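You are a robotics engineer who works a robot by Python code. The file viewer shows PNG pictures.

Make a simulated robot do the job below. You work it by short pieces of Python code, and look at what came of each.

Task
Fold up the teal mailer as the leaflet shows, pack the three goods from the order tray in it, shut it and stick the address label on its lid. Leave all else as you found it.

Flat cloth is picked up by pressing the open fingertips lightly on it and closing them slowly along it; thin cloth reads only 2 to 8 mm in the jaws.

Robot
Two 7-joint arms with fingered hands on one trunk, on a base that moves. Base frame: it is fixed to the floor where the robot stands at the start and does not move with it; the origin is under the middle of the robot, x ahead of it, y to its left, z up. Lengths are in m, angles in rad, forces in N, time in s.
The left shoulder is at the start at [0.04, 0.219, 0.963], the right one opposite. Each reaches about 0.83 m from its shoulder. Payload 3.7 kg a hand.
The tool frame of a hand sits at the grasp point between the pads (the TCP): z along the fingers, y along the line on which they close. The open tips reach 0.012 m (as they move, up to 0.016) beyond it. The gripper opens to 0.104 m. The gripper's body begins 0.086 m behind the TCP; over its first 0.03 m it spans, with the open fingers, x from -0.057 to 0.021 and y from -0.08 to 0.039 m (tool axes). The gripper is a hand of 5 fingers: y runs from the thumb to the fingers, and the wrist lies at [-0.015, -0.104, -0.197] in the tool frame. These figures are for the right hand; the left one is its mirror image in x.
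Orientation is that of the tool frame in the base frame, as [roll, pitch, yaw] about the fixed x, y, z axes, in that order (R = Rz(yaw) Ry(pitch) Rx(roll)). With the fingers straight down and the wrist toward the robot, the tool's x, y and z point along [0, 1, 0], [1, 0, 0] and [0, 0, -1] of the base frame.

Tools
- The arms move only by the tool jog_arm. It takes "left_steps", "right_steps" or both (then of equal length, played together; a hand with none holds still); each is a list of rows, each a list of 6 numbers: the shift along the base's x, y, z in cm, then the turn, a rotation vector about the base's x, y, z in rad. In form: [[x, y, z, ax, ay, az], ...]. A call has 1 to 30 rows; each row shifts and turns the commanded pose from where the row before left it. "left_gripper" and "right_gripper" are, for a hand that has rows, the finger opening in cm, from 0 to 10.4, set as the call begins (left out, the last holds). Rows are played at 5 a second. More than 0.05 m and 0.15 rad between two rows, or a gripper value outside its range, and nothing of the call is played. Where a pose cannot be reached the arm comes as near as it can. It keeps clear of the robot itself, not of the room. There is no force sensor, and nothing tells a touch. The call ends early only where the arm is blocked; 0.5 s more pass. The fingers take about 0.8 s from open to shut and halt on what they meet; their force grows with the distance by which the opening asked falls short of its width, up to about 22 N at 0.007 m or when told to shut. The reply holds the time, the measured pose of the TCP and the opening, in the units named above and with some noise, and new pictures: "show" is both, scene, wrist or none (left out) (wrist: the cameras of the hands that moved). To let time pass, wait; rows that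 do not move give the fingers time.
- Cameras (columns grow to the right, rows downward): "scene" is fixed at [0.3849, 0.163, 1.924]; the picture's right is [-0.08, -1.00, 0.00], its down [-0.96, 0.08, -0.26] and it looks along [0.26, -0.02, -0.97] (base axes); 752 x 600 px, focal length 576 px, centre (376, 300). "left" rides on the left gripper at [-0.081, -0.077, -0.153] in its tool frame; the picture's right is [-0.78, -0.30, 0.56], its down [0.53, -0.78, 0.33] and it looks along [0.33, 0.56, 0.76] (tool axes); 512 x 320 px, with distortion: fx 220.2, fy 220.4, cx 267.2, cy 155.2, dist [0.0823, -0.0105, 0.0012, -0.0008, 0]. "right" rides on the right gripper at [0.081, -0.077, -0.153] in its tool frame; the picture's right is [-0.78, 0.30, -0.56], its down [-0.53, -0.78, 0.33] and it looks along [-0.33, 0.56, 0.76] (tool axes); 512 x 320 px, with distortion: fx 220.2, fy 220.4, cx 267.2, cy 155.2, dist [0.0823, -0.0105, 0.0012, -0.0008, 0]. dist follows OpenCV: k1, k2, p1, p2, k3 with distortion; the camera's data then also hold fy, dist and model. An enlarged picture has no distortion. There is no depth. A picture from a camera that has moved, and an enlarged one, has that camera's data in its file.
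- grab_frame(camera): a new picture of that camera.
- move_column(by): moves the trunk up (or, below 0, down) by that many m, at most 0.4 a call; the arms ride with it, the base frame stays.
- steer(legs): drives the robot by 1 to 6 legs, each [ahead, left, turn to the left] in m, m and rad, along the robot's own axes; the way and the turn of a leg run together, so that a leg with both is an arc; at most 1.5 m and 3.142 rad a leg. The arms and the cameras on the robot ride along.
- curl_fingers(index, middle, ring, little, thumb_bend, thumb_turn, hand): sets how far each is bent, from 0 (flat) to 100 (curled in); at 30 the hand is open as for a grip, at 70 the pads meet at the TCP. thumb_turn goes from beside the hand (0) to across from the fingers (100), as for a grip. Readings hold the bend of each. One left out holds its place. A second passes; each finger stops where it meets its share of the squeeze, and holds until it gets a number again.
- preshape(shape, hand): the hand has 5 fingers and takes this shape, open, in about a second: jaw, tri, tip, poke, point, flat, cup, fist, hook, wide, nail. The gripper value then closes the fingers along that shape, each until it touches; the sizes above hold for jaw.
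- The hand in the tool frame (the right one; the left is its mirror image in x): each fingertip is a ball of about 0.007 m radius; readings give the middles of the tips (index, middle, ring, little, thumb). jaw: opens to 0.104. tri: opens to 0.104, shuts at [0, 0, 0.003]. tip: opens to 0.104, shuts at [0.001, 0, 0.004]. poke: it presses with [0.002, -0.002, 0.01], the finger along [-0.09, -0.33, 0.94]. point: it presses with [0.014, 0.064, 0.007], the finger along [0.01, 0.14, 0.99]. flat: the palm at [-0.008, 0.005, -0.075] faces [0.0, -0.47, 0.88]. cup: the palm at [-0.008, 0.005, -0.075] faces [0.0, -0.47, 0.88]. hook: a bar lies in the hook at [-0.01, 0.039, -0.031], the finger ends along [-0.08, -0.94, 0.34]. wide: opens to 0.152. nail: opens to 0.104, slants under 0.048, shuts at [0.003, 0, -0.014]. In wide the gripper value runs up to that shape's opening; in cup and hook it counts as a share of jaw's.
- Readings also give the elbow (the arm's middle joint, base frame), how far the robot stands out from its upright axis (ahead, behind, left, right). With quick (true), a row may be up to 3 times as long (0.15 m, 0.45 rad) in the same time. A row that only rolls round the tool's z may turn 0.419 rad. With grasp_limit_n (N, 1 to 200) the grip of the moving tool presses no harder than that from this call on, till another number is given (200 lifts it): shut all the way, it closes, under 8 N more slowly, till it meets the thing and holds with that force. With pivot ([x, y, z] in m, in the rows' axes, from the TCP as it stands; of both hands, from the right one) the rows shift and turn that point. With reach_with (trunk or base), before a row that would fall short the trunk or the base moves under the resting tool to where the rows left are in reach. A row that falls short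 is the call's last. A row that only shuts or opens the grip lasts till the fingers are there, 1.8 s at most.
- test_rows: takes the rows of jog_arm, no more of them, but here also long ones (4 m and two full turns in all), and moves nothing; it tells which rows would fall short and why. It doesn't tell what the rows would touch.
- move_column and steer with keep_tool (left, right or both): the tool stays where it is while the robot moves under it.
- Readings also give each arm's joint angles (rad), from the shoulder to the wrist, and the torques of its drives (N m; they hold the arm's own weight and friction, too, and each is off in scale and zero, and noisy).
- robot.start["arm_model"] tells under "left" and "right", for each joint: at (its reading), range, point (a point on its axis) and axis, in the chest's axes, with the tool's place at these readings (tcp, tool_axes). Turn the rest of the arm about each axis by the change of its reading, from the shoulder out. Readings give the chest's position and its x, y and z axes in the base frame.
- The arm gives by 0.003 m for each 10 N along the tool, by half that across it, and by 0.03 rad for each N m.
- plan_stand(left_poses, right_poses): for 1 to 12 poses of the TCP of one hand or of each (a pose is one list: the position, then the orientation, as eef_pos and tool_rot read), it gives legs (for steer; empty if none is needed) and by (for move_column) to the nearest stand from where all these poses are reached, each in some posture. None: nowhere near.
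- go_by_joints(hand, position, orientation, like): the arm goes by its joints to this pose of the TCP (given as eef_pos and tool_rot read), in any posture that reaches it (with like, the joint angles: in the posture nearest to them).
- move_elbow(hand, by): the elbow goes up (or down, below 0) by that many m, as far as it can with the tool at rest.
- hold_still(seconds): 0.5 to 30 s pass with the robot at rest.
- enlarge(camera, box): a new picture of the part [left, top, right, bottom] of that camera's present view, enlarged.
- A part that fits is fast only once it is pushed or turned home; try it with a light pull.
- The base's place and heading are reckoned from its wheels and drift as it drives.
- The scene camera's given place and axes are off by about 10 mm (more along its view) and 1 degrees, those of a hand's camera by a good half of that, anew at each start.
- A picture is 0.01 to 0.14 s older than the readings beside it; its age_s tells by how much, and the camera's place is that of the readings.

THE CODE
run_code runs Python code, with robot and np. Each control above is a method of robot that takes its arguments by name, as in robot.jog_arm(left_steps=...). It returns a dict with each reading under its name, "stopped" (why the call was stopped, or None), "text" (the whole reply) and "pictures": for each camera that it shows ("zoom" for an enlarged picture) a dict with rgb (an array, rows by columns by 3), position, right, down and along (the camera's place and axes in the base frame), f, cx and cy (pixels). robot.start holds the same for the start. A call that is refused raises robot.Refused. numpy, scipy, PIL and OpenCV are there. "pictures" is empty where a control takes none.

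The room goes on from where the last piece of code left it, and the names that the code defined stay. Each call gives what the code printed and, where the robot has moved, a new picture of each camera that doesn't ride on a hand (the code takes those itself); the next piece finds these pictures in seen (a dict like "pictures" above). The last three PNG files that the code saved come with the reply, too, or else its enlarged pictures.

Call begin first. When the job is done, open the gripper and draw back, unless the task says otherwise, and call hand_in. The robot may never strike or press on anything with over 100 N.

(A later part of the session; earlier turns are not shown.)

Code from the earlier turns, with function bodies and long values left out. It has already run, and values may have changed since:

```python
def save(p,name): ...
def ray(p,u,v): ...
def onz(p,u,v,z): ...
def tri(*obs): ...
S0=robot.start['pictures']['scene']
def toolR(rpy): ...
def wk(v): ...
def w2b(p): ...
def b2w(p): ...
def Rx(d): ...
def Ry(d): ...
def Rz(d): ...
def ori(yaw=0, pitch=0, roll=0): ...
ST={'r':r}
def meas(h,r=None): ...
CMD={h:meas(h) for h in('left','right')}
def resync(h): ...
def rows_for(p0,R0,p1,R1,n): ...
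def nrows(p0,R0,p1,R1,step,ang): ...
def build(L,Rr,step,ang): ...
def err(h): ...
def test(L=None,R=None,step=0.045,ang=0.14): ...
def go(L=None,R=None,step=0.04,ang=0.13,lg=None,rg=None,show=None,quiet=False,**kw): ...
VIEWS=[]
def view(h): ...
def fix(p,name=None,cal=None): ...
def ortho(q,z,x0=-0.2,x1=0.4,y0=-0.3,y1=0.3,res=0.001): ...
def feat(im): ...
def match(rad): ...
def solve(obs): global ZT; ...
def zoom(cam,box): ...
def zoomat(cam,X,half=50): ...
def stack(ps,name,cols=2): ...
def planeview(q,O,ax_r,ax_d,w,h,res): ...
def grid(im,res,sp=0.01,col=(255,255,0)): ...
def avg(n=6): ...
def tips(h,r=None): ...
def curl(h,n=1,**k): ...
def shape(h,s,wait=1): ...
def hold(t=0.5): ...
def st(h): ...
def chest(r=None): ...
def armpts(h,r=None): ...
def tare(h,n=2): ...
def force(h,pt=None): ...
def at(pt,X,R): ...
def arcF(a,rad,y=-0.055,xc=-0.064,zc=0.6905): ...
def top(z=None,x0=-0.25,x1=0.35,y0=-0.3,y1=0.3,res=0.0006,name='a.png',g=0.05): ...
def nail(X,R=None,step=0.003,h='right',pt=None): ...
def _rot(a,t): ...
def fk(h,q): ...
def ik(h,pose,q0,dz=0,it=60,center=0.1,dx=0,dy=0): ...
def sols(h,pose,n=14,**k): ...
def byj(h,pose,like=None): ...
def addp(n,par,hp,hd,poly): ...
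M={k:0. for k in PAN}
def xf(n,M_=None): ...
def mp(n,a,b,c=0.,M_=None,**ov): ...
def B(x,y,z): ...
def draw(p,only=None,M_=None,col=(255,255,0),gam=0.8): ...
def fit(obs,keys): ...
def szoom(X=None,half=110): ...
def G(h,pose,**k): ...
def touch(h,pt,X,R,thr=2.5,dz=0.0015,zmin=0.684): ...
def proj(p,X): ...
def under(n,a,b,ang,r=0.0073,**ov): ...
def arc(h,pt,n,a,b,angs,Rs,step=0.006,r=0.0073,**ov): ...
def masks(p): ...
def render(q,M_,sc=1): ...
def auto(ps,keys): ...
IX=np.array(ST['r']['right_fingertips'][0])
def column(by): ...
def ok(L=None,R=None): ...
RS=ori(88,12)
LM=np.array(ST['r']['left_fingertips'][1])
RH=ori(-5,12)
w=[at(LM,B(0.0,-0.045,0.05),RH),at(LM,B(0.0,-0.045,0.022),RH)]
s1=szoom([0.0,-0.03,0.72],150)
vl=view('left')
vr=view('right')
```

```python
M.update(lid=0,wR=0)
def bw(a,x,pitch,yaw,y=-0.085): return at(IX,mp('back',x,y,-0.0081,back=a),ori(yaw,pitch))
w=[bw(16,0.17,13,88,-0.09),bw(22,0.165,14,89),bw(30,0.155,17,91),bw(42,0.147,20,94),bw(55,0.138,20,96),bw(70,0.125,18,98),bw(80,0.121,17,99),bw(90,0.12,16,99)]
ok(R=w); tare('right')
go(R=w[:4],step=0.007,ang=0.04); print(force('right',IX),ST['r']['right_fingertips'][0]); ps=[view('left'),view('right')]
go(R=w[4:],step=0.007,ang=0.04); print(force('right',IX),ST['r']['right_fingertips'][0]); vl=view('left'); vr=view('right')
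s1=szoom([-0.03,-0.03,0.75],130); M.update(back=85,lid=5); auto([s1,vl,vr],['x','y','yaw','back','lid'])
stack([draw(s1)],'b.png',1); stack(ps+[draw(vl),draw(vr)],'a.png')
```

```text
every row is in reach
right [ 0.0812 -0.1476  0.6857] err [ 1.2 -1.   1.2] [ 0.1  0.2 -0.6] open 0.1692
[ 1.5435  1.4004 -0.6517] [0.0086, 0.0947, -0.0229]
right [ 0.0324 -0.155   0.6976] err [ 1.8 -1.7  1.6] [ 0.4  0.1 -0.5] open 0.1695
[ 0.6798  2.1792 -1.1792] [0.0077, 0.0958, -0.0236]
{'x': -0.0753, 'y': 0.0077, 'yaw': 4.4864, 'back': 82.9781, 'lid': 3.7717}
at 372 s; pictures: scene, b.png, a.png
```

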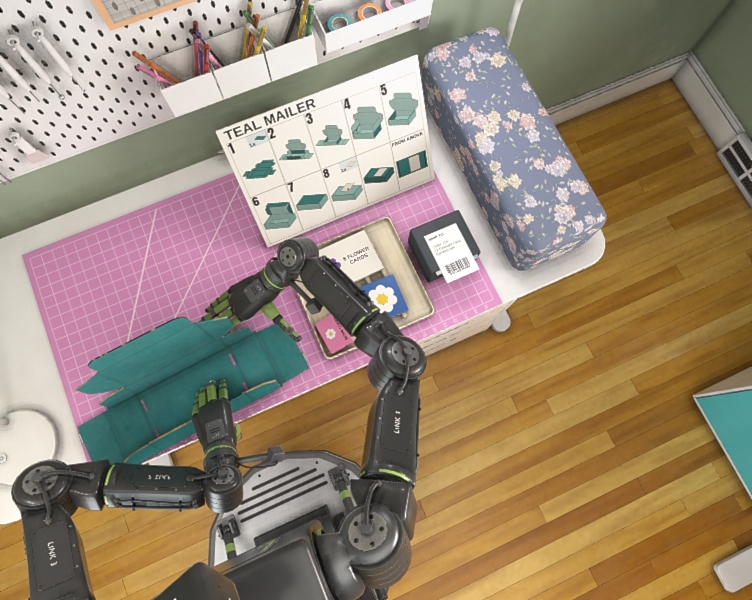

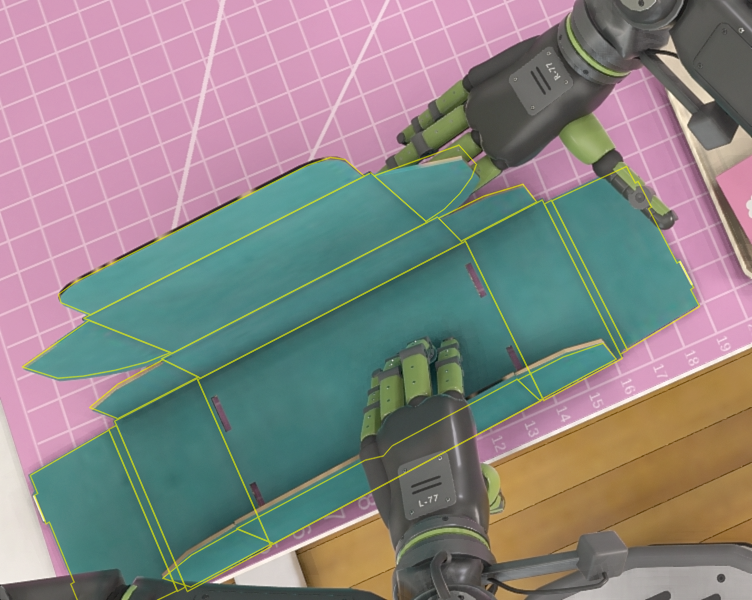

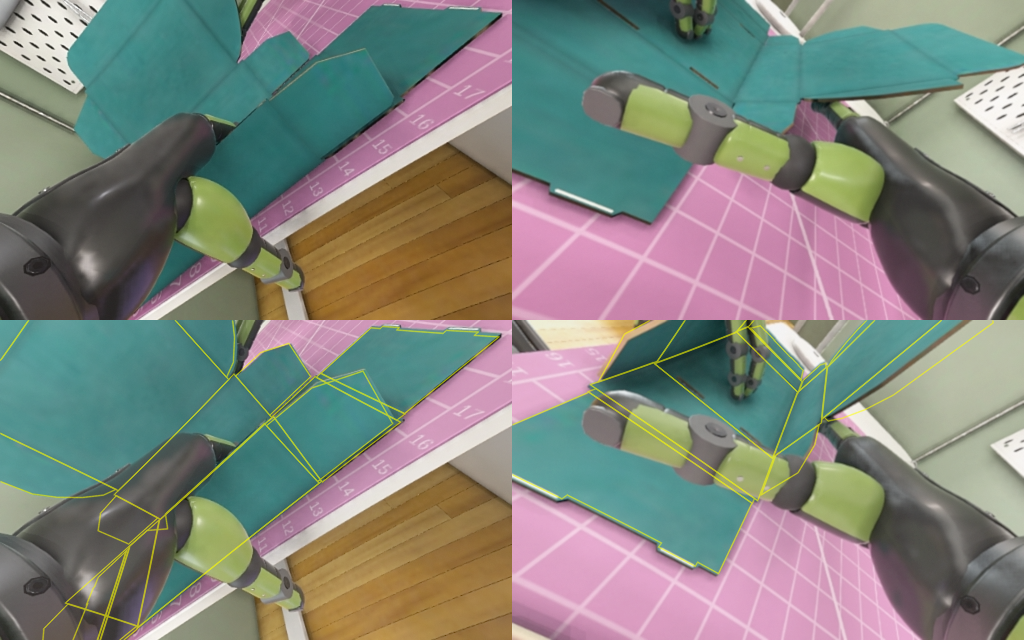

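```python
w=[bw(100,0.12,16,99),bw(110,0.12,16,99),bw(120,0.12,16,99),bw(131,0.12,16,99)]
ok(R=w)
go(R=w,step=0.006,ang=0.04); print(force('right',IX),ST['r']['right_fingertips'][0],force('left',LM)); vl=view('left'); vr=view('right')
s1=szoom([-0.03,-0.03,0.75],130); M.update(back=123,lid=4); auto([s1,vl,vr],['x','y','yaw','back','lid'])
stack([draw(s1)],'b.png',1); stack([draw(vl),draw(vr)],'a.png')
```

```text
every row is in reach
right [-0.0047 -0.157   0.6906] err [ 2.6 -0.6  2.4] [ 0.3  0.2 -0.8] open 0.1704
[ 1.2777  2.8374 -0.0886] [0.0071, 0.0966, -0.025] [ 1.1831  2.7226 17.4049]
{'x': -0.0748, 'y': 0.0067, 'yaw': 4.6876, 'back': 122.8997, 'lid': 1.8237}
at 374 s; pictures: scene, b.png, a.png
```

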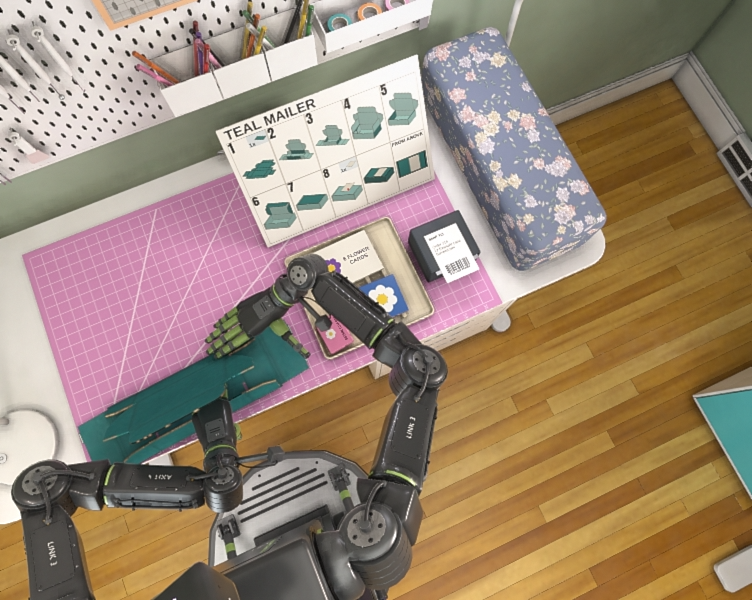

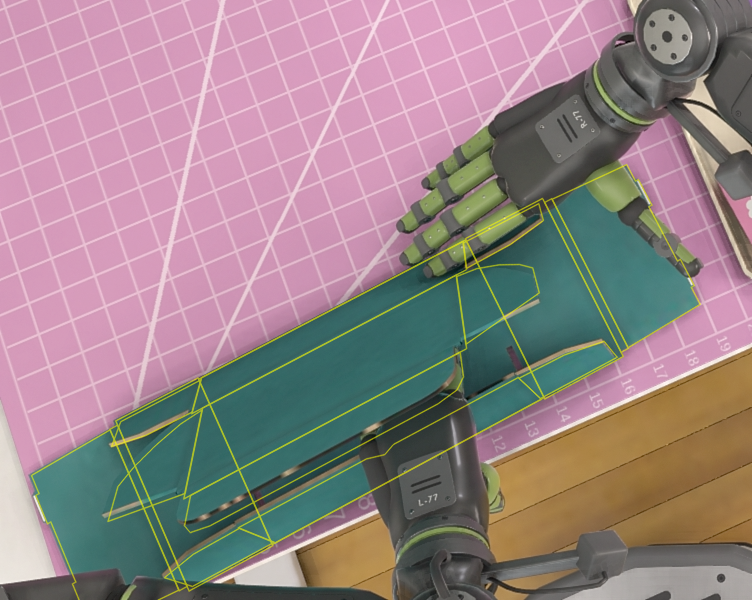

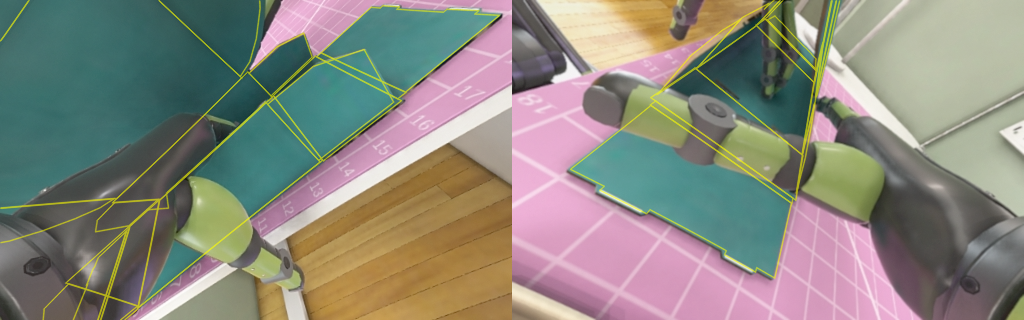

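```python
go(R=[bw(115,0.12,16,99),bw(100,0.12,16,99),bw(85,0.12,16,99),bw(72,0.12,16,99)],step=0.008,ang=0.04); hold(2)
vl=view('left'); vr=view('right')
s1=szoom([-0.03,-0.03,0.75],130); M.update(back=88,lid=4); auto([s1,vl,vr],['back','lid','front'])
stack([draw(s1)],'b.png',1); stack([draw(vl),draw(vr)],'a.png')
```

```text
right [ 0.0473 -0.1545  0.6912] err [ 0.8 -1.7  0.3] [ 0.1  0.  -0.1] open 0.168
{'back': 78.8076, 'lid': -1.0373, 'front': 101.0082}
at 378 s; pictures: scene, b.png, a.png
```

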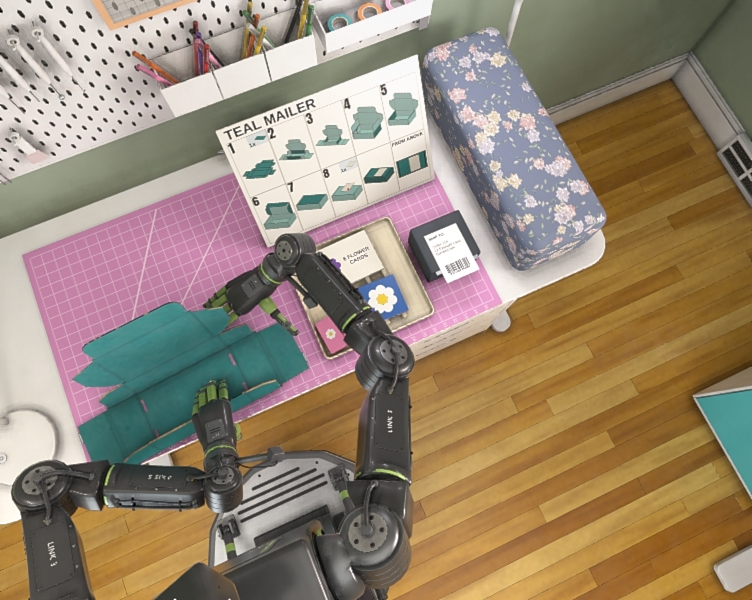

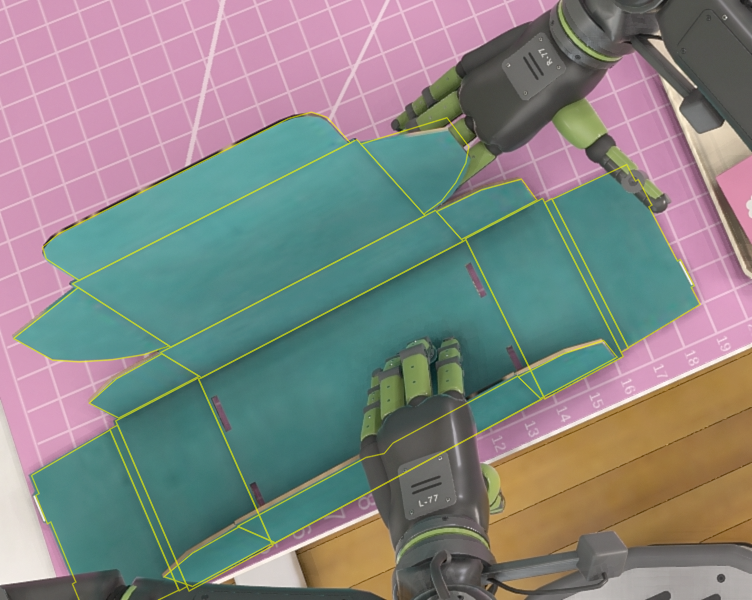

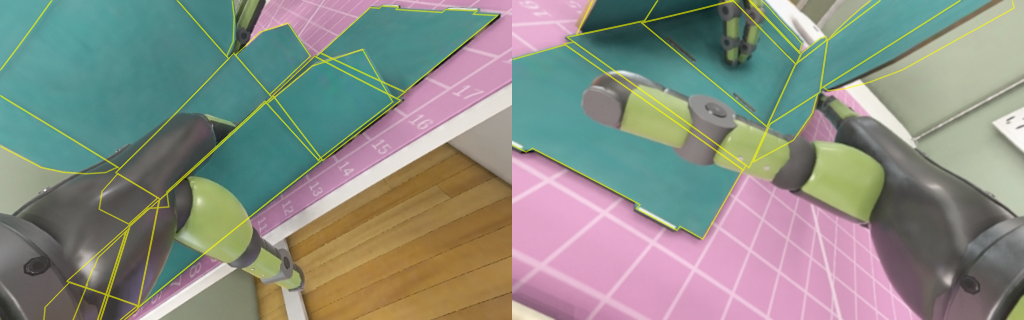

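```python
go(R=[bw(a,0.12,16,99) for a in (85,100,115,128,139)],step=0.008,ang=0.04); hold(8)
vl=view('left'); vr=view('right'); s1=szoom([-0.03,-0.03,0.75],130); M.update(back=130,lid=2); auto([s1,vl,vr],['x','y','yaw','back','lid']); ps=[draw(vl),draw(vr)]
go(R=[bw(a,0.12,16,99) for a in (128,115,100,85,75)],step=0.008,ang=0.04); hold(2)
vl=view('left'); vr=view('right'); s1=szoom([-0.03,-0.03,0.75],130); M.update(back=88,lid=0); auto([s1,vl,vr],['back','lid','wR'])
stack([draw(s1)],'b.png',1); stack(ps+[draw(vl),draw(vr)],'a.png')
```

```text
right [-0.0118 -0.1593  0.6846] err [ 0.8 -1.6  0.9] [ 0.4  0.2 -1.1] open 0.1711
{'x': -0.0749, 'y': 0.0068, 'yaw': 4.6435, 'back': 138.995, 'lid': -7.4646}
right [ 0.0452 -0.1551  0.6928] err [ 1.4 -2.   0.7] [ 0.  -0.1 -0. ] open 0.1681
{'back': 105.3816, 'lid': 2.9551, 'wR': 9.3978}
at 394 s; pictures: scene, b.png, a.png
```

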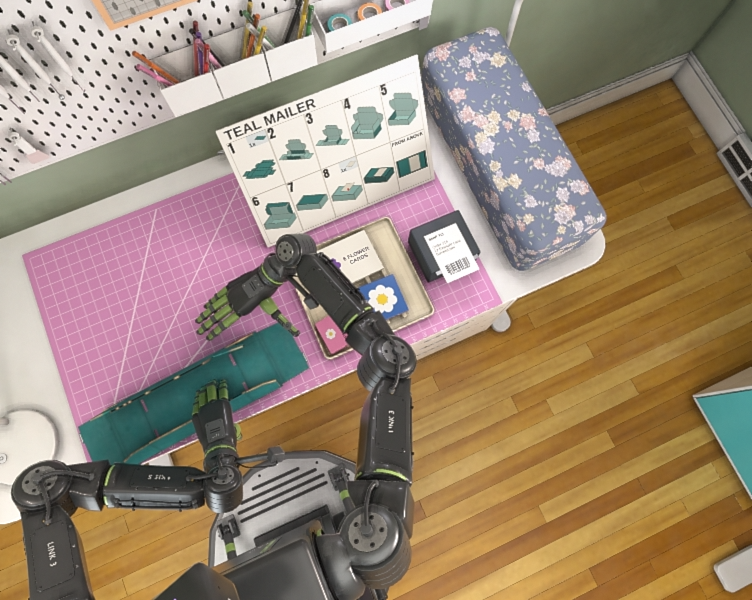

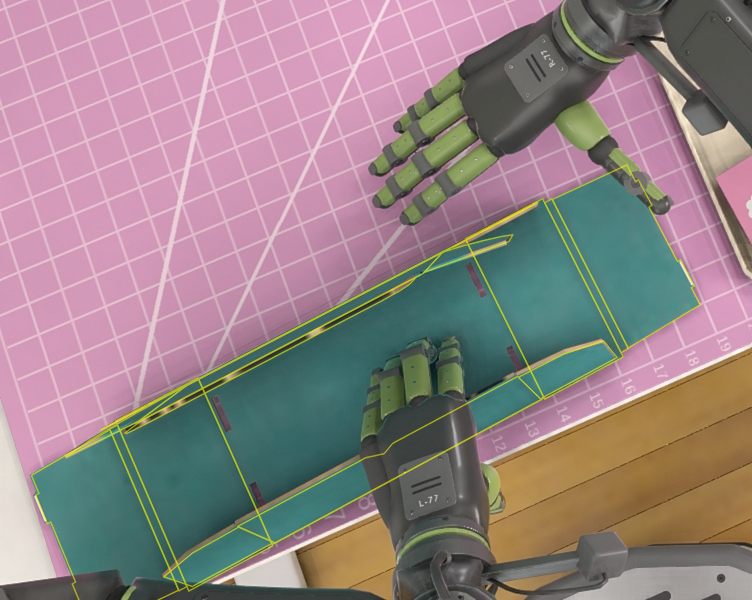

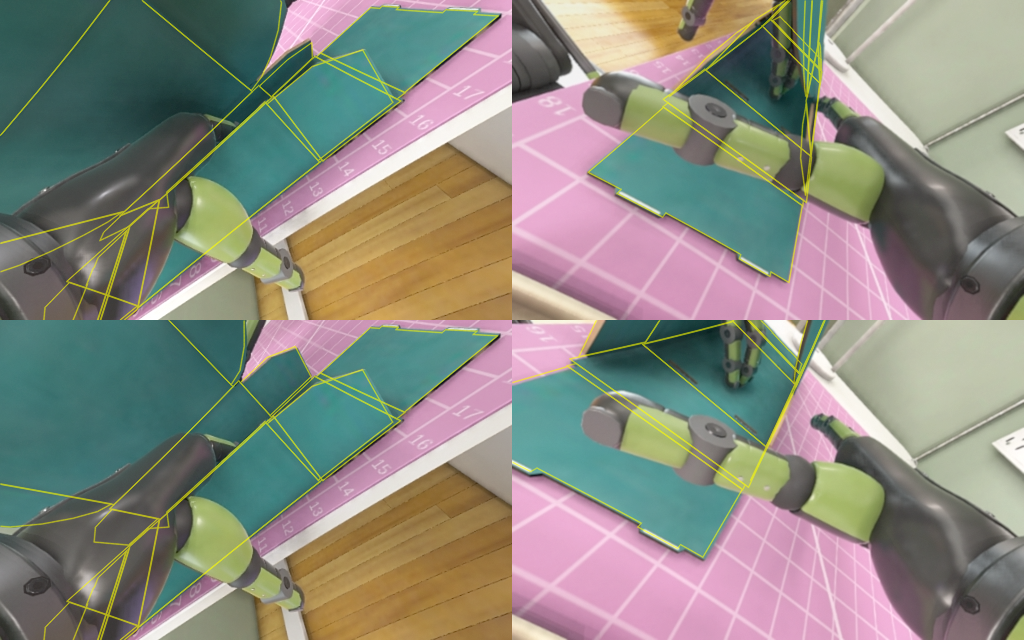

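```python
w=[at(IX,B(0.09,-0.19,0.065),ori(92,12)),at(IX,B(0.05,-0.2,0.17),ori(80,10))]
ok(R=w); go(R=w,step=0.025)
robot.curl_fingers(hand='right',index=0,middle=100,ring=100,little=100); hold(4); print(ST['r']['right_bend'],ST['r']['right_fingertips'])
IX=np.array(ST['r']['right_fingertips'][0])
RP=ori(55,10)
w=[at(IX,B(-0.02,-0.18,0.18),RP),at(IX,B(-0.015,-0.08,0.18),RP)]
ok(R=w); go(R=w,step=0.025)
stack([draw(view('left')),draw(view('right'))],'a.png')
```

```text
every row is in reach
right [-0.0131 -0.2807  0.8229] err [ 0.8 -1.8  1.2] [-0.1  0.   0.1] open 0.1681
[0.0, 94.0, 92.0, 94.0, 1.0, 0.0] [[0.0113, 0.096, -0.0242], [-0.0089, -0.0167, -0.0466], [-0.0231, -0.0221, -0.0469], [-0.0412, -0.0197, -0.0549], [0.1069, -0.0459, -0.0885]]
every row is in reach
right [-0.1251 -0.1558  0.8323] err [ 0.9 -1.2 -0.4] [-0.1  0.1  0.2] open 0.1681
at 405 s; pictures: scene, a.png
```

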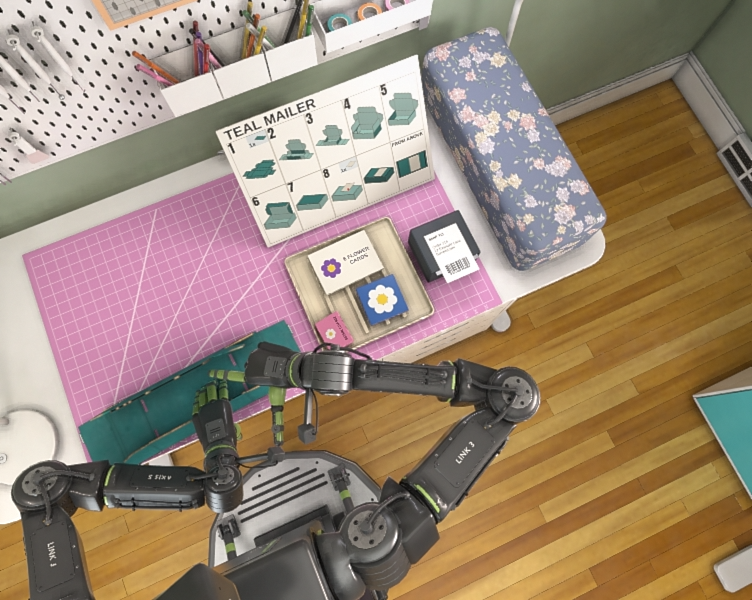

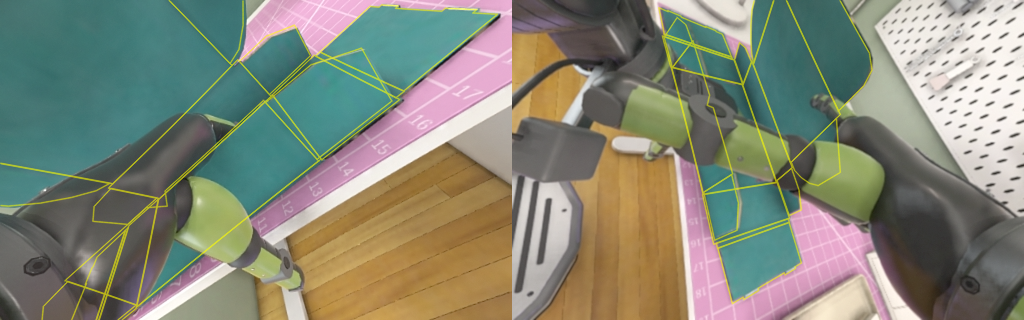

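```python
def look(keys,half=130,ctr=None,cams=('left','right'),show=True):
    global s1,vl,vr
    s1=szoom(B(0.03,0,0.05) if ctr is None else ctr,half); vl=view('left'); vr=view('right')
    if keys: auto([s1]+[v for v in(vl,vr) if v['hand'] in cams],keys)
    if show: stack([draw(s1)],'b.png',1); stack([draw(vl),draw(vr)],'a.png')
look(['back','lid'],show=False)
w=[at(IX,B(0.02,-0.075,0.178),RP),at(IX,B(0.095,-0.075,0.176),RP)]
ok(R=w); go(R=w,step=0.01); M.update(back=80,lid=-3); look(['back','lid'],show=False); hold(1)
go(R=at(IX,B(0.01,-0.075,0.178),RP),step=0.015); hold(2); M.update(back=90,lid=0); look(['x','y','yaw','back','lid'])
```

```text
{'back': 111.3111, 'lid': -7.5687}
every row is in reach
right [-0.0173 -0.1423  0.8267] err [-0.6 -1.6 -2. ] [-0.1  0.1  0.2] open 0.1681
{'back': 80.167, 'lid': -2.3555}
right [-0.1012 -0.1496  0.8298] err [ 0.2 -2.  -0.9] [-0.1 -0.2 -0. ] open 0.1677
{'x': -0.0753, 'y': 0.0077, 'yaw': 4.5952, 'back': 90.2969, 'lid': 0.0895}
at 412 s; pictures: scene, b.png, a.png
```

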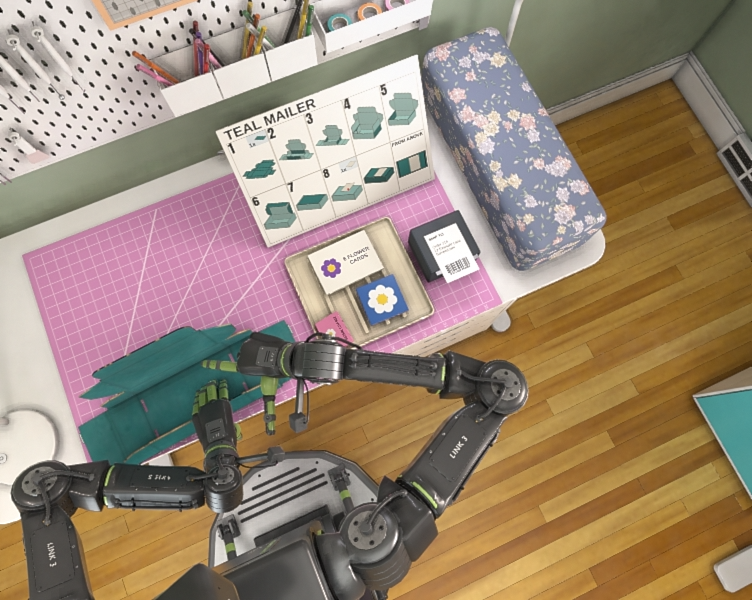

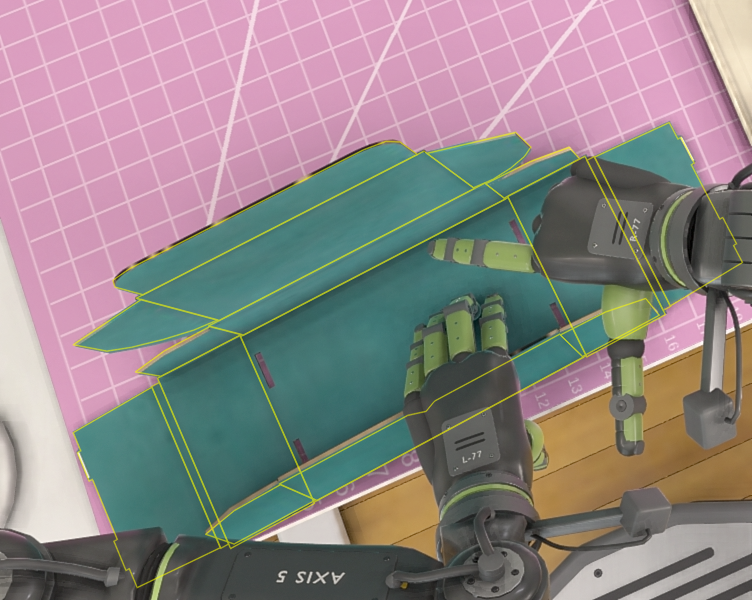

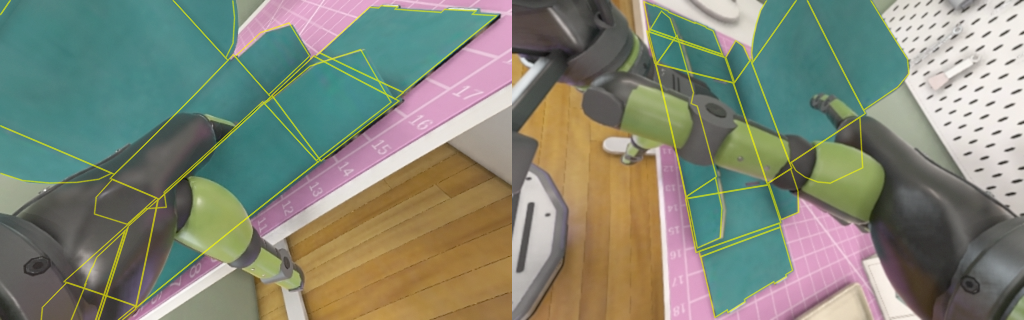

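```python
def bo(yaw=0,pitch=0,roll=0): return ori(yaw+M['yaw'],pitch,roll)
go(R=at(IX,B(-0.02,-0.17,0.17),ori(65,5)),step=0.03,quiet=True)
w=[at(LM,B(-0.005,-0.045,0.025),RH),at(LM,B(-0.01,-0.04,0.10),RH),(B(-0.02,0.04,0.10),bo(-50)),(B(-0.015,0.04,0.10),bo(-90)),(B(-0.015,0.04,0.022),bo(-90))]
ok(L=w); go(L=w,step=0.025); tare('left')
go(L=(B(-0.015,0.04,0.003),None),step=0.005); print(force('left'),ST['r']['left_joint angles'])
look(['x','y','yaw','front'])
```

```text
every row is in reach
left [-0.0928  0.0464  0.7161] err [0.7 0.  0.9] [ 0.1  0.  -0.2] open 0.1012
left [-0.0915  0.0453  0.7054] err [ 2.  -1.1  9.2] [-1.3 -0.8  0.1] open 0.1003
[ 0.3823  0.496  14.8585] [1.29, 0.782, -1.653, 1.913, 1.557, -0.749, -0.457]
{'x': -0.0825, 'y': 0.008, 'yaw': 4.3981, 'front': 106.9379}
at 420 s; pictures: scene, b.png, a.png
```

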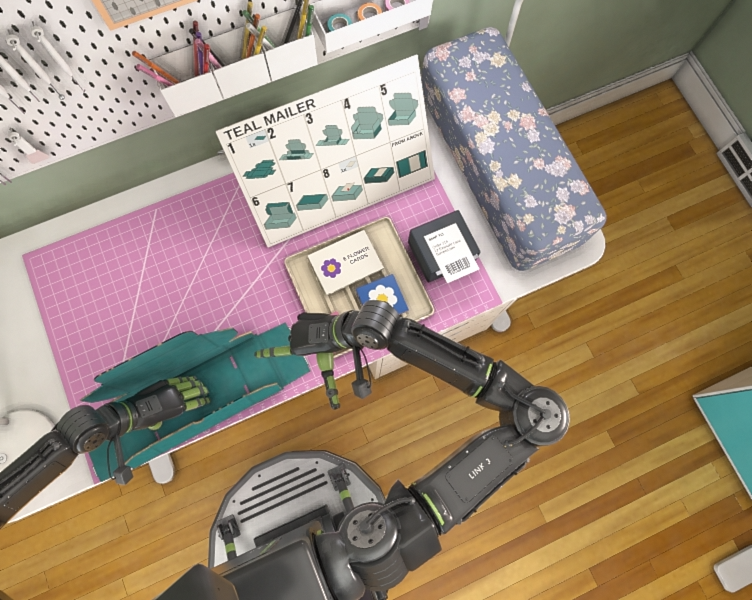

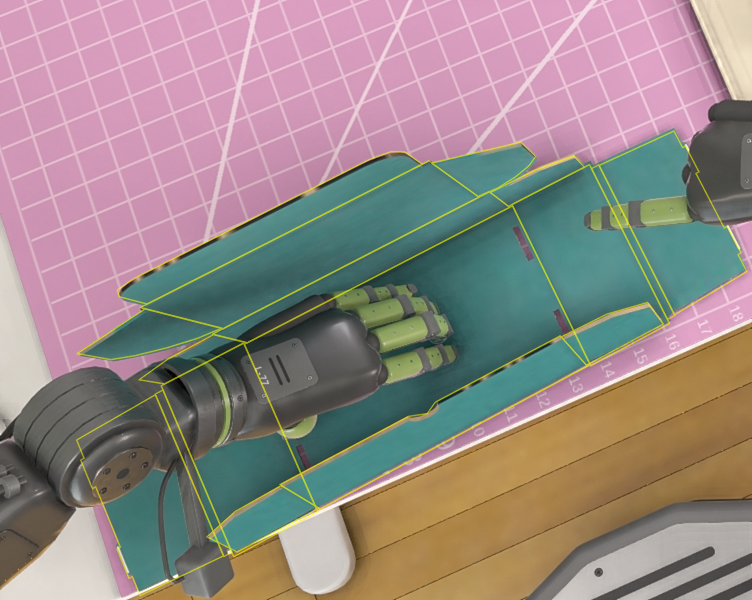

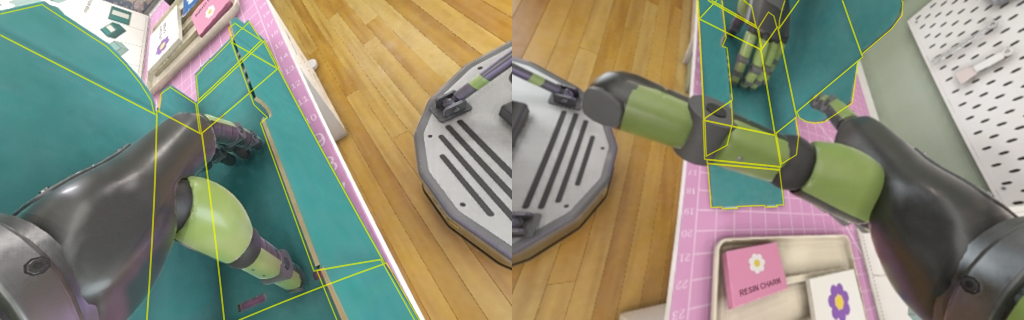

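```python
def inner(n,a,b,ang,r=0.0073,**ov): return mp(n,a,b,(r+0.00075),**{n:ang},**ov)
RP=bo(96,-5)
w=[at(IX,B(-0.025,-0.085,0.10),RP),at(IX,B(-0.03,-0.08,0.05),RP)]+[at(IX,inner('front',-0.117,-0.08,a),RP) for a in(105,92,77)]
ok(R=w); go(R=w[:2],step=0.02); go(R=w[2:],step=0.005); M['front']=80; look(['front','feR'],show=False); hold(1)
go(R=at(IX,B(-0.035,-0.08,0.052),RP),step=0.01); hold(1); M['front']=90; look(['x','y','yaw','front','feR','feL'])
```

```text
every row is in reach
right [-0.0767 -0.1702  0.7264] err [ 0.9 -2.1 -1.1] [-0.1 -0.2  0.1] open 0.1677
right [-0.1172 -0.1742  0.728 ] err [ 0.3 -3.  -0.5] [ 0.  -0.2 -0.1] open 0.1685
{'front': 76.9152, 'feR': 19.2727}
right [-0.0818 -0.1716  0.7287] err [ 0.8 -3.1 -0.8] [-0.  -0.2  0.2] open 0.1686
{'x': -0.0822, 'y': 0.0069, 'yaw': 4.6223, 'front': 96.4808, 'feR': 12.1227, 'feL': 3.7935}
at 434 s; pictures: scene, b.png, a.png
```

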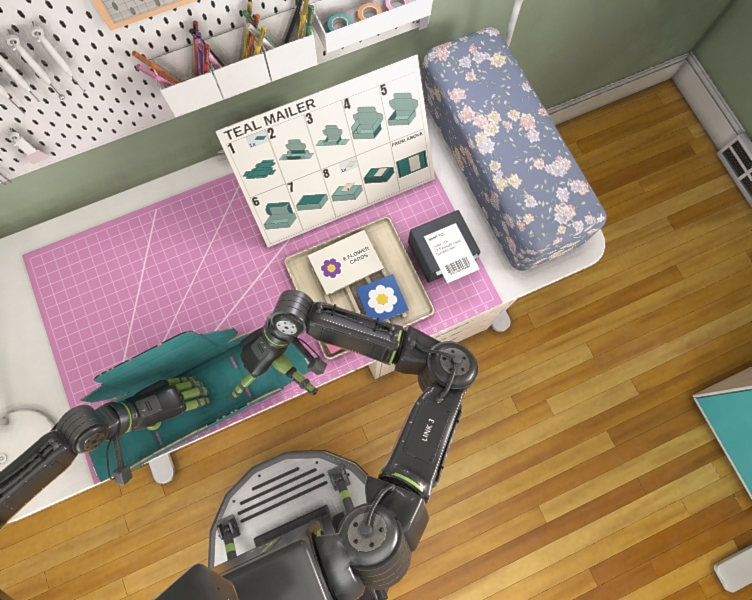

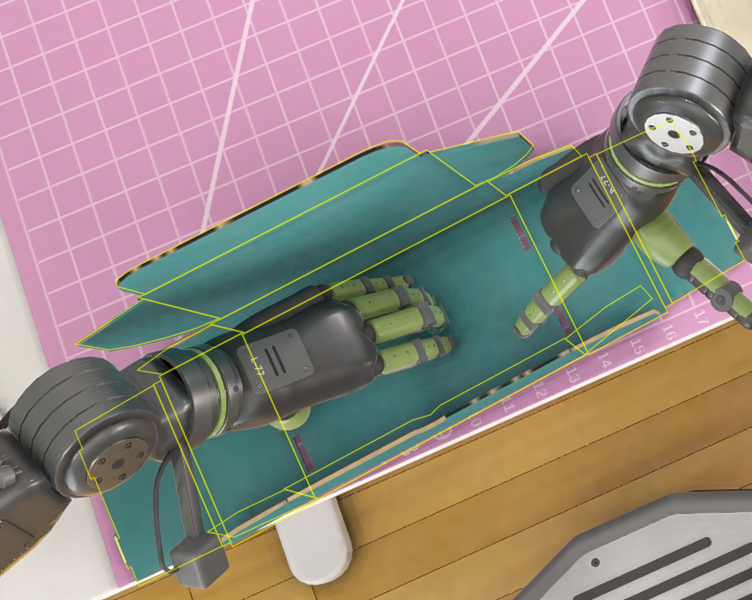

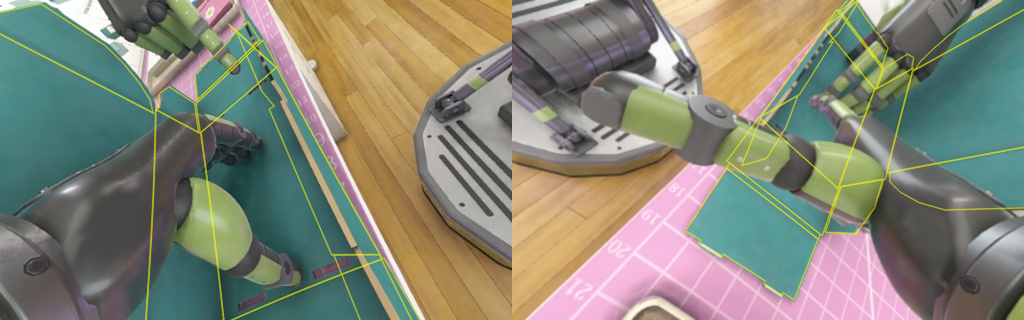

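```python
M.update(feR=0,feL=0); fit([(vl,'front',(-.1285,.1045),(355,247))],['front'])
stack([draw(vl,['floor','front','feL','feR']),draw(s1,['floor','front','feL','feR','back'])],'a.png')
# lamp pole from two views as a vertical line
def bearing(p,u,v):
    o,d=ray(fix(p),u,v); return o,d
for (p,u,v) in ((VIEWS[0],0,42),(VIEWS[0],150,116),(VIEWS[6],0,8),(VIEWS[6],175,112),(VIEWS[2],0,183),(VIEWS[2],40,188)):
    o,d=bearing(p,u,v); print(np.round(o,3),[np.round(o+d*(y-o[1])/d[1],3) for y in (0.38,0.40,0.42)])
print(onz(fix(S0,'scene'),3,409,0.71),onz(fix(S0,'scene'),20,447,0.71),onz(fix(S0,'scene'),59,447,0.71))
```

```text
{'front': 86.7456} res mm [-1.  -2.4]
[-0.111  0.051  1.051] [array([0.32, 0.38, 1.06]), array([0.346, 0.4  , 1.06 ]), array([0.372, 0.42 , 1.061])]
[-0.111  0.051  1.051] [array([0.315, 0.38 , 0.847]), array([0.341, 0.4  , 0.835]), array([0.367, 0.42 , 0.822])]
[-0.19   0.063  0.944] [array([0.316, 0.38 , 1.045]), array([0.348, 0.4  , 1.052]), array([0.38 , 0.42 , 1.058])]
[-0.19   0.063  0.944] [array([0.336, 0.38 , 0.751]), array([0.37 , 0.4  , 0.739]), array([0.403, 0.42 , 0.727])]
[-0.11   0.121  0.989] [array([0.284, 0.38 , 0.939]), array([0.314, 0.4  , 0.935]), array([0.345, 0.42 , 0.932])]
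[-0.11   0.121  0.989] [array([0.286, 0.38 , 0.902]), array([0.317, 0.4  , 0.896]), array([0.347, 0.42 , 0.889])]
[0.0596 0.3706 0.71  ] [-0.0285  0.3593  0.71  ] [-0.0605  0.2882  0.71  ]
at 434 s; pictures: a.png
```

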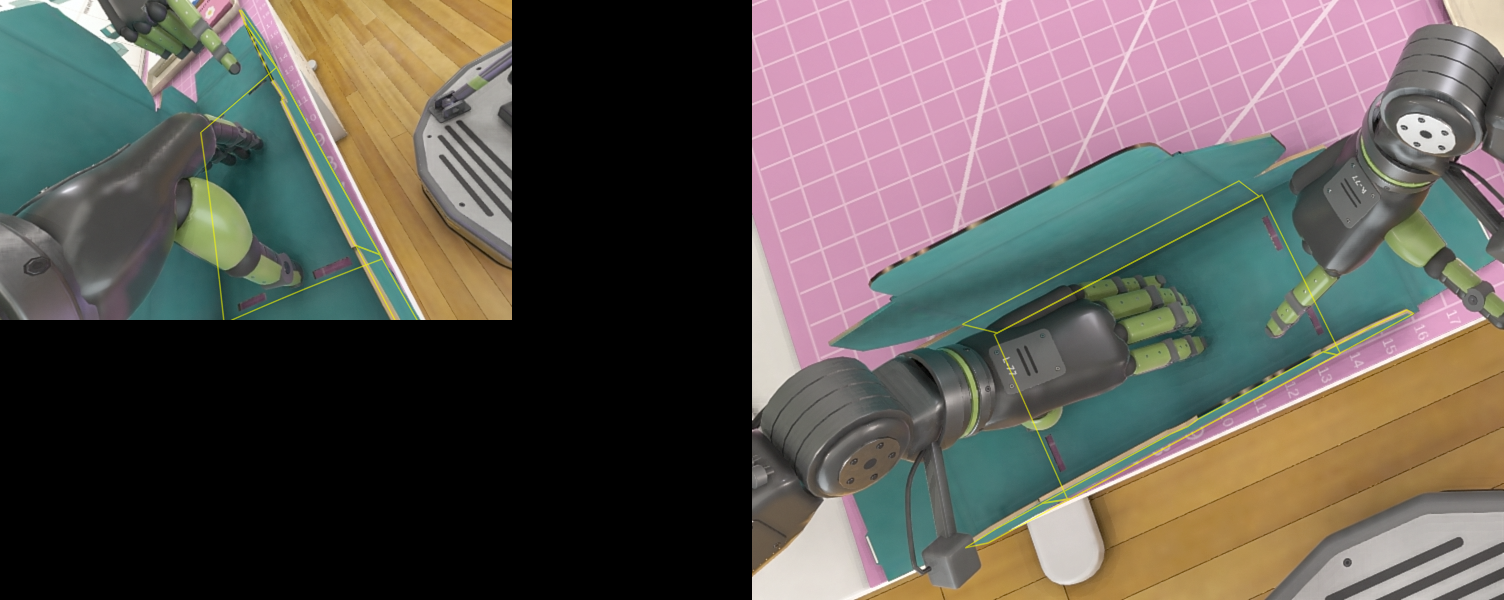

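```python
def earp(n,a,r=0.048,hz=0.034):
    s=1 if n[-1]=='L' else -1; f=1 if n[0]=='b' else -1
    return under(n,f*(0.0665+hz),s*(0.1045+r),a)
def E(n,a,yaw,pitch=-5,pt=None,**k): return at(IX if pt is None else pt,earp(n,a,**k),bo(yaw,pitch))
w0=[at(IX,B(-0.03,-0.12,0.09),bo(90,-5)),at(IX,B(0.0,-0.19,0.085),bo(88,-5)),at(IX,B(0.085,-0.19,0.07),bo(88,-5)),at(IX,B(0.085,-0.155,0.035),bo(88,-5))]
w=[E('beR',a,y) for a,y in((0,88),(15,88),(30,86),(45,84),(60,80),(75,76),(90,72),(105,68),(118,66),(130,65))]
ok(R=w0+w); go(R=w0,step=0.025); go(R=w,step=0.007); hold(4)
M['beR']=128; look(None,show=False); ps=[draw(vl,['floor','beR','back']),draw(vr,['floor','beR','back'])]
go(R=[E('beR',110,66),E('beR',90,70),E('beR',75,74)],step=0.01); hold(1)
M['beR']=95; look(None,show=False); ps+=[draw(vl,['floor','beR','back']),draw(vr,['floor','beR','back'])]
stack(ps,'a.png'); stack([draw(s1)],'b.png',1)
```

```text
every row is in reach
right [ 0.0312 -0.2404  0.7106] err [ 0.5 -2.5 -1.9] [ 0.   0.1 -0.2] open 0.1682
right [-0.0714 -0.1742  0.7132] err [ 3.5 -8.   2. ] [ 1.   0.2 -1.8] open 0.1731
right [-0.0602 -0.2149  0.7124] err [-1.8 -1.2  1.2] [ 0.2 -0.  -0.2] open 0.1658
at 455 s; pictures: scene, a.png, b.png
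```

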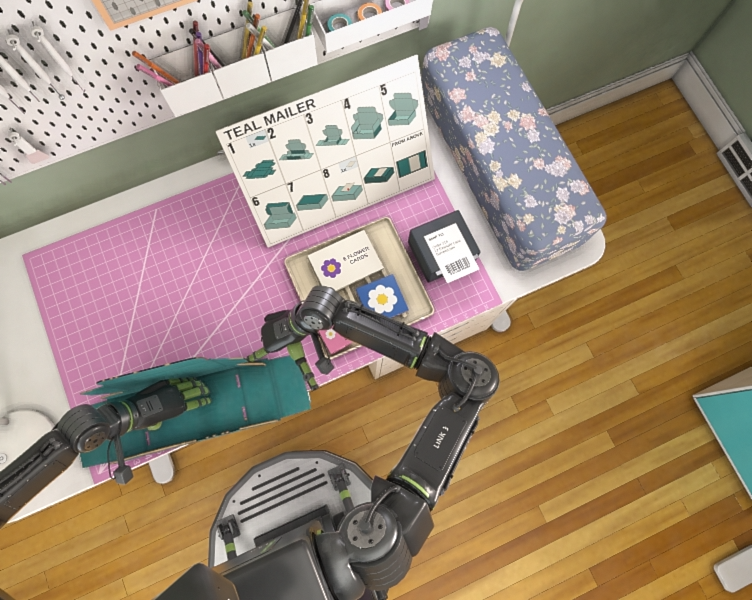

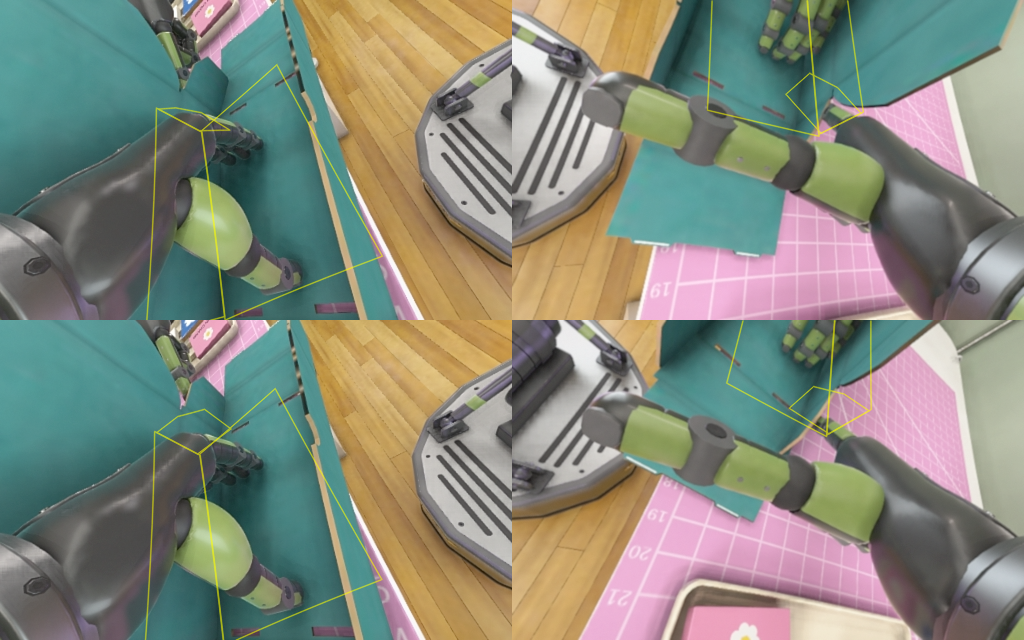

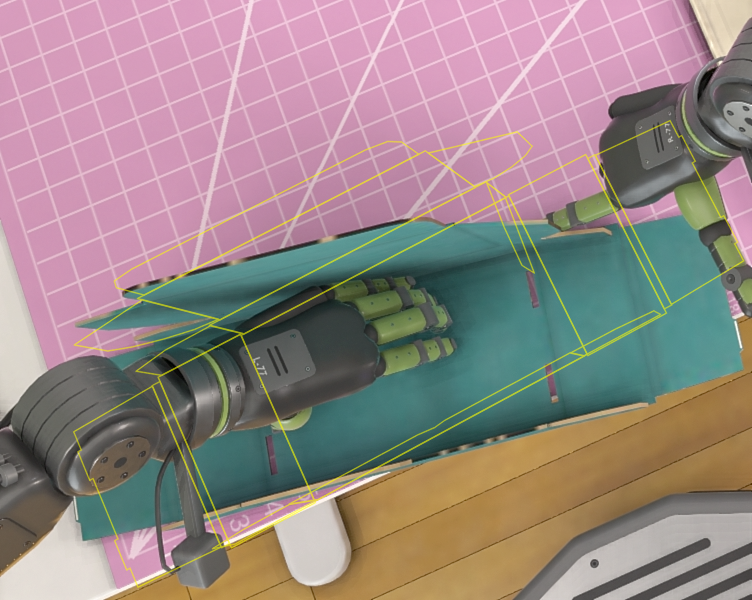

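```python
print(force('left'),tips('left'))
p,R=CMD['right']; go(R=(p+[0.012,-0.04,0.02],None),step=0.01); 
M.update(x=-0.1,y=0.0,yaw=-11,beR=10,back=92)
s1=szoom(B(0.03,0,0.05),130)
stack([draw(s1)],'b.png',1)
look(['x','y','yaw']); look(['x','y','yaw','back','lid'])
```

```text
[-1.8167  0.178  15.522 ] [[-0.0965 -0.0133  0.7036]
 [-0.0776 -0.0156  0.7023]
 [-0.0627 -0.0128  0.7062]
 [-0.0467 -0.0088  0.7254]
 [-0.0976  0.1021  0.7027]]
right [-0.0482 -0.2542  0.7309] err [-1.8 -0.5 -0.3] [ 0.1 -0.1  0.3] open 0.1681
{'x': -0.0981, 'y': 0.0207, 'yaw': -9.8303}
{'x': -0.0976, 'y': 0.0204, 'yaw': -9.828, 'back': 92.3639, 'lid': -1.0517}
at 465 s; pictures: scene, b.png, a.png
```

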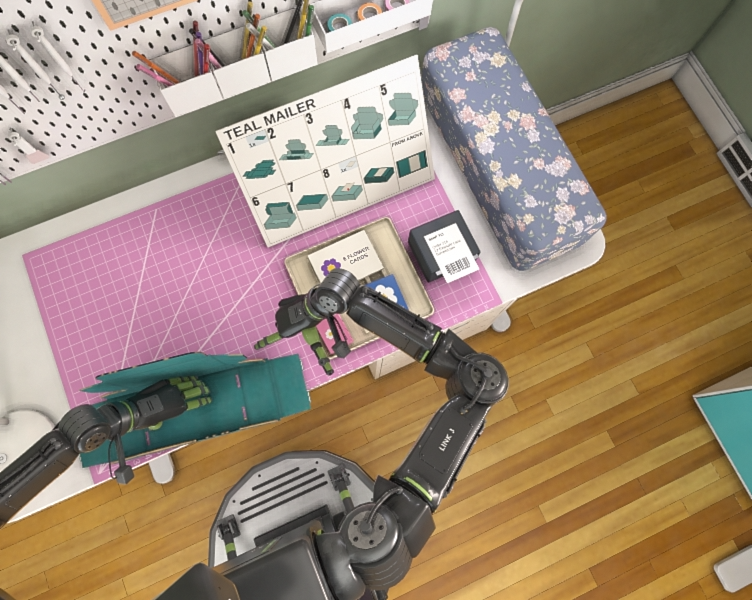

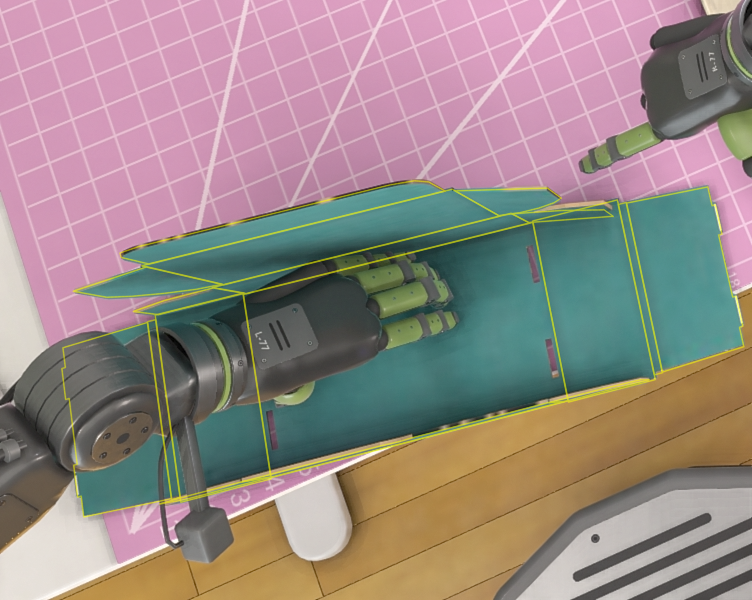

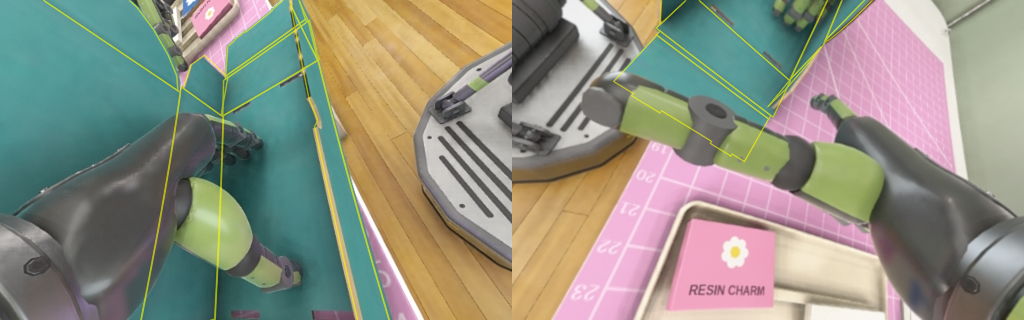

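```python
M['beR']=0
p,R=CMD['left']
go(R=at(IX,[-0.02,-0.24,0.80],ori(70,-5)),quiet=True)
w=[(p+[-0.003,0,0.03],None),(p+[-0.008,0,0.10],None),(B(-0.012,0.0,0.11),bo(-45)),(B(-0.004,-0.035,0.10),bo(0))]
ok(L=w+[(B(-0.002,-0.035,0.01),bo(0))]); go(L=w,step=0.025,lg=None); go(L=(None,None),lg=8.0,quiet=True)
look(['x','y','yaw'],cams=(),show=False)
go(L=[(B(-0.002,-0.035,0.08),bo(0)),(B(-0.002,-0.035,0.018),bo(0))],step=0.012)
go(L=(None,None),lg=10.4,quiet=True); hold(0.5); print(ST['r']['left_opening'],ST['r']['left_fingertips'],ST['r']['left_joint angles'])
look(['x','y','yaw'],cams=())
```

```text
every row is in reach
left [-0.1068 -0.0137  0.7951] err [ 0.7 -0.2  1.9] [-0.2  0.1  0.1] open 0.1015
{'x': -0.0896, 'y': 0.0195, 'yaw': -7.405}
left [-0.0953 -0.0143  0.7112] err [0.9 0.7 0. ] [ 0.1 -0.   0.1] open 0.0797
0.0988 [[-0.0062, 0.0573, 0.0033], [0.0106, 0.0587, 0.0038], [0.028, 0.0589, 0.0012], [0.0421, 0.0548, -0.0179], [-0.0001, -0.0591, 0.0002]] [1.304, 0.38, -1.747, 2.117, 0.567, -1.543, 1.702]
{'x': -0.0743, 'y': 0.0127, 'yaw': -11.6721}
at 481 s; pictures: scene, b.png, a.png
```

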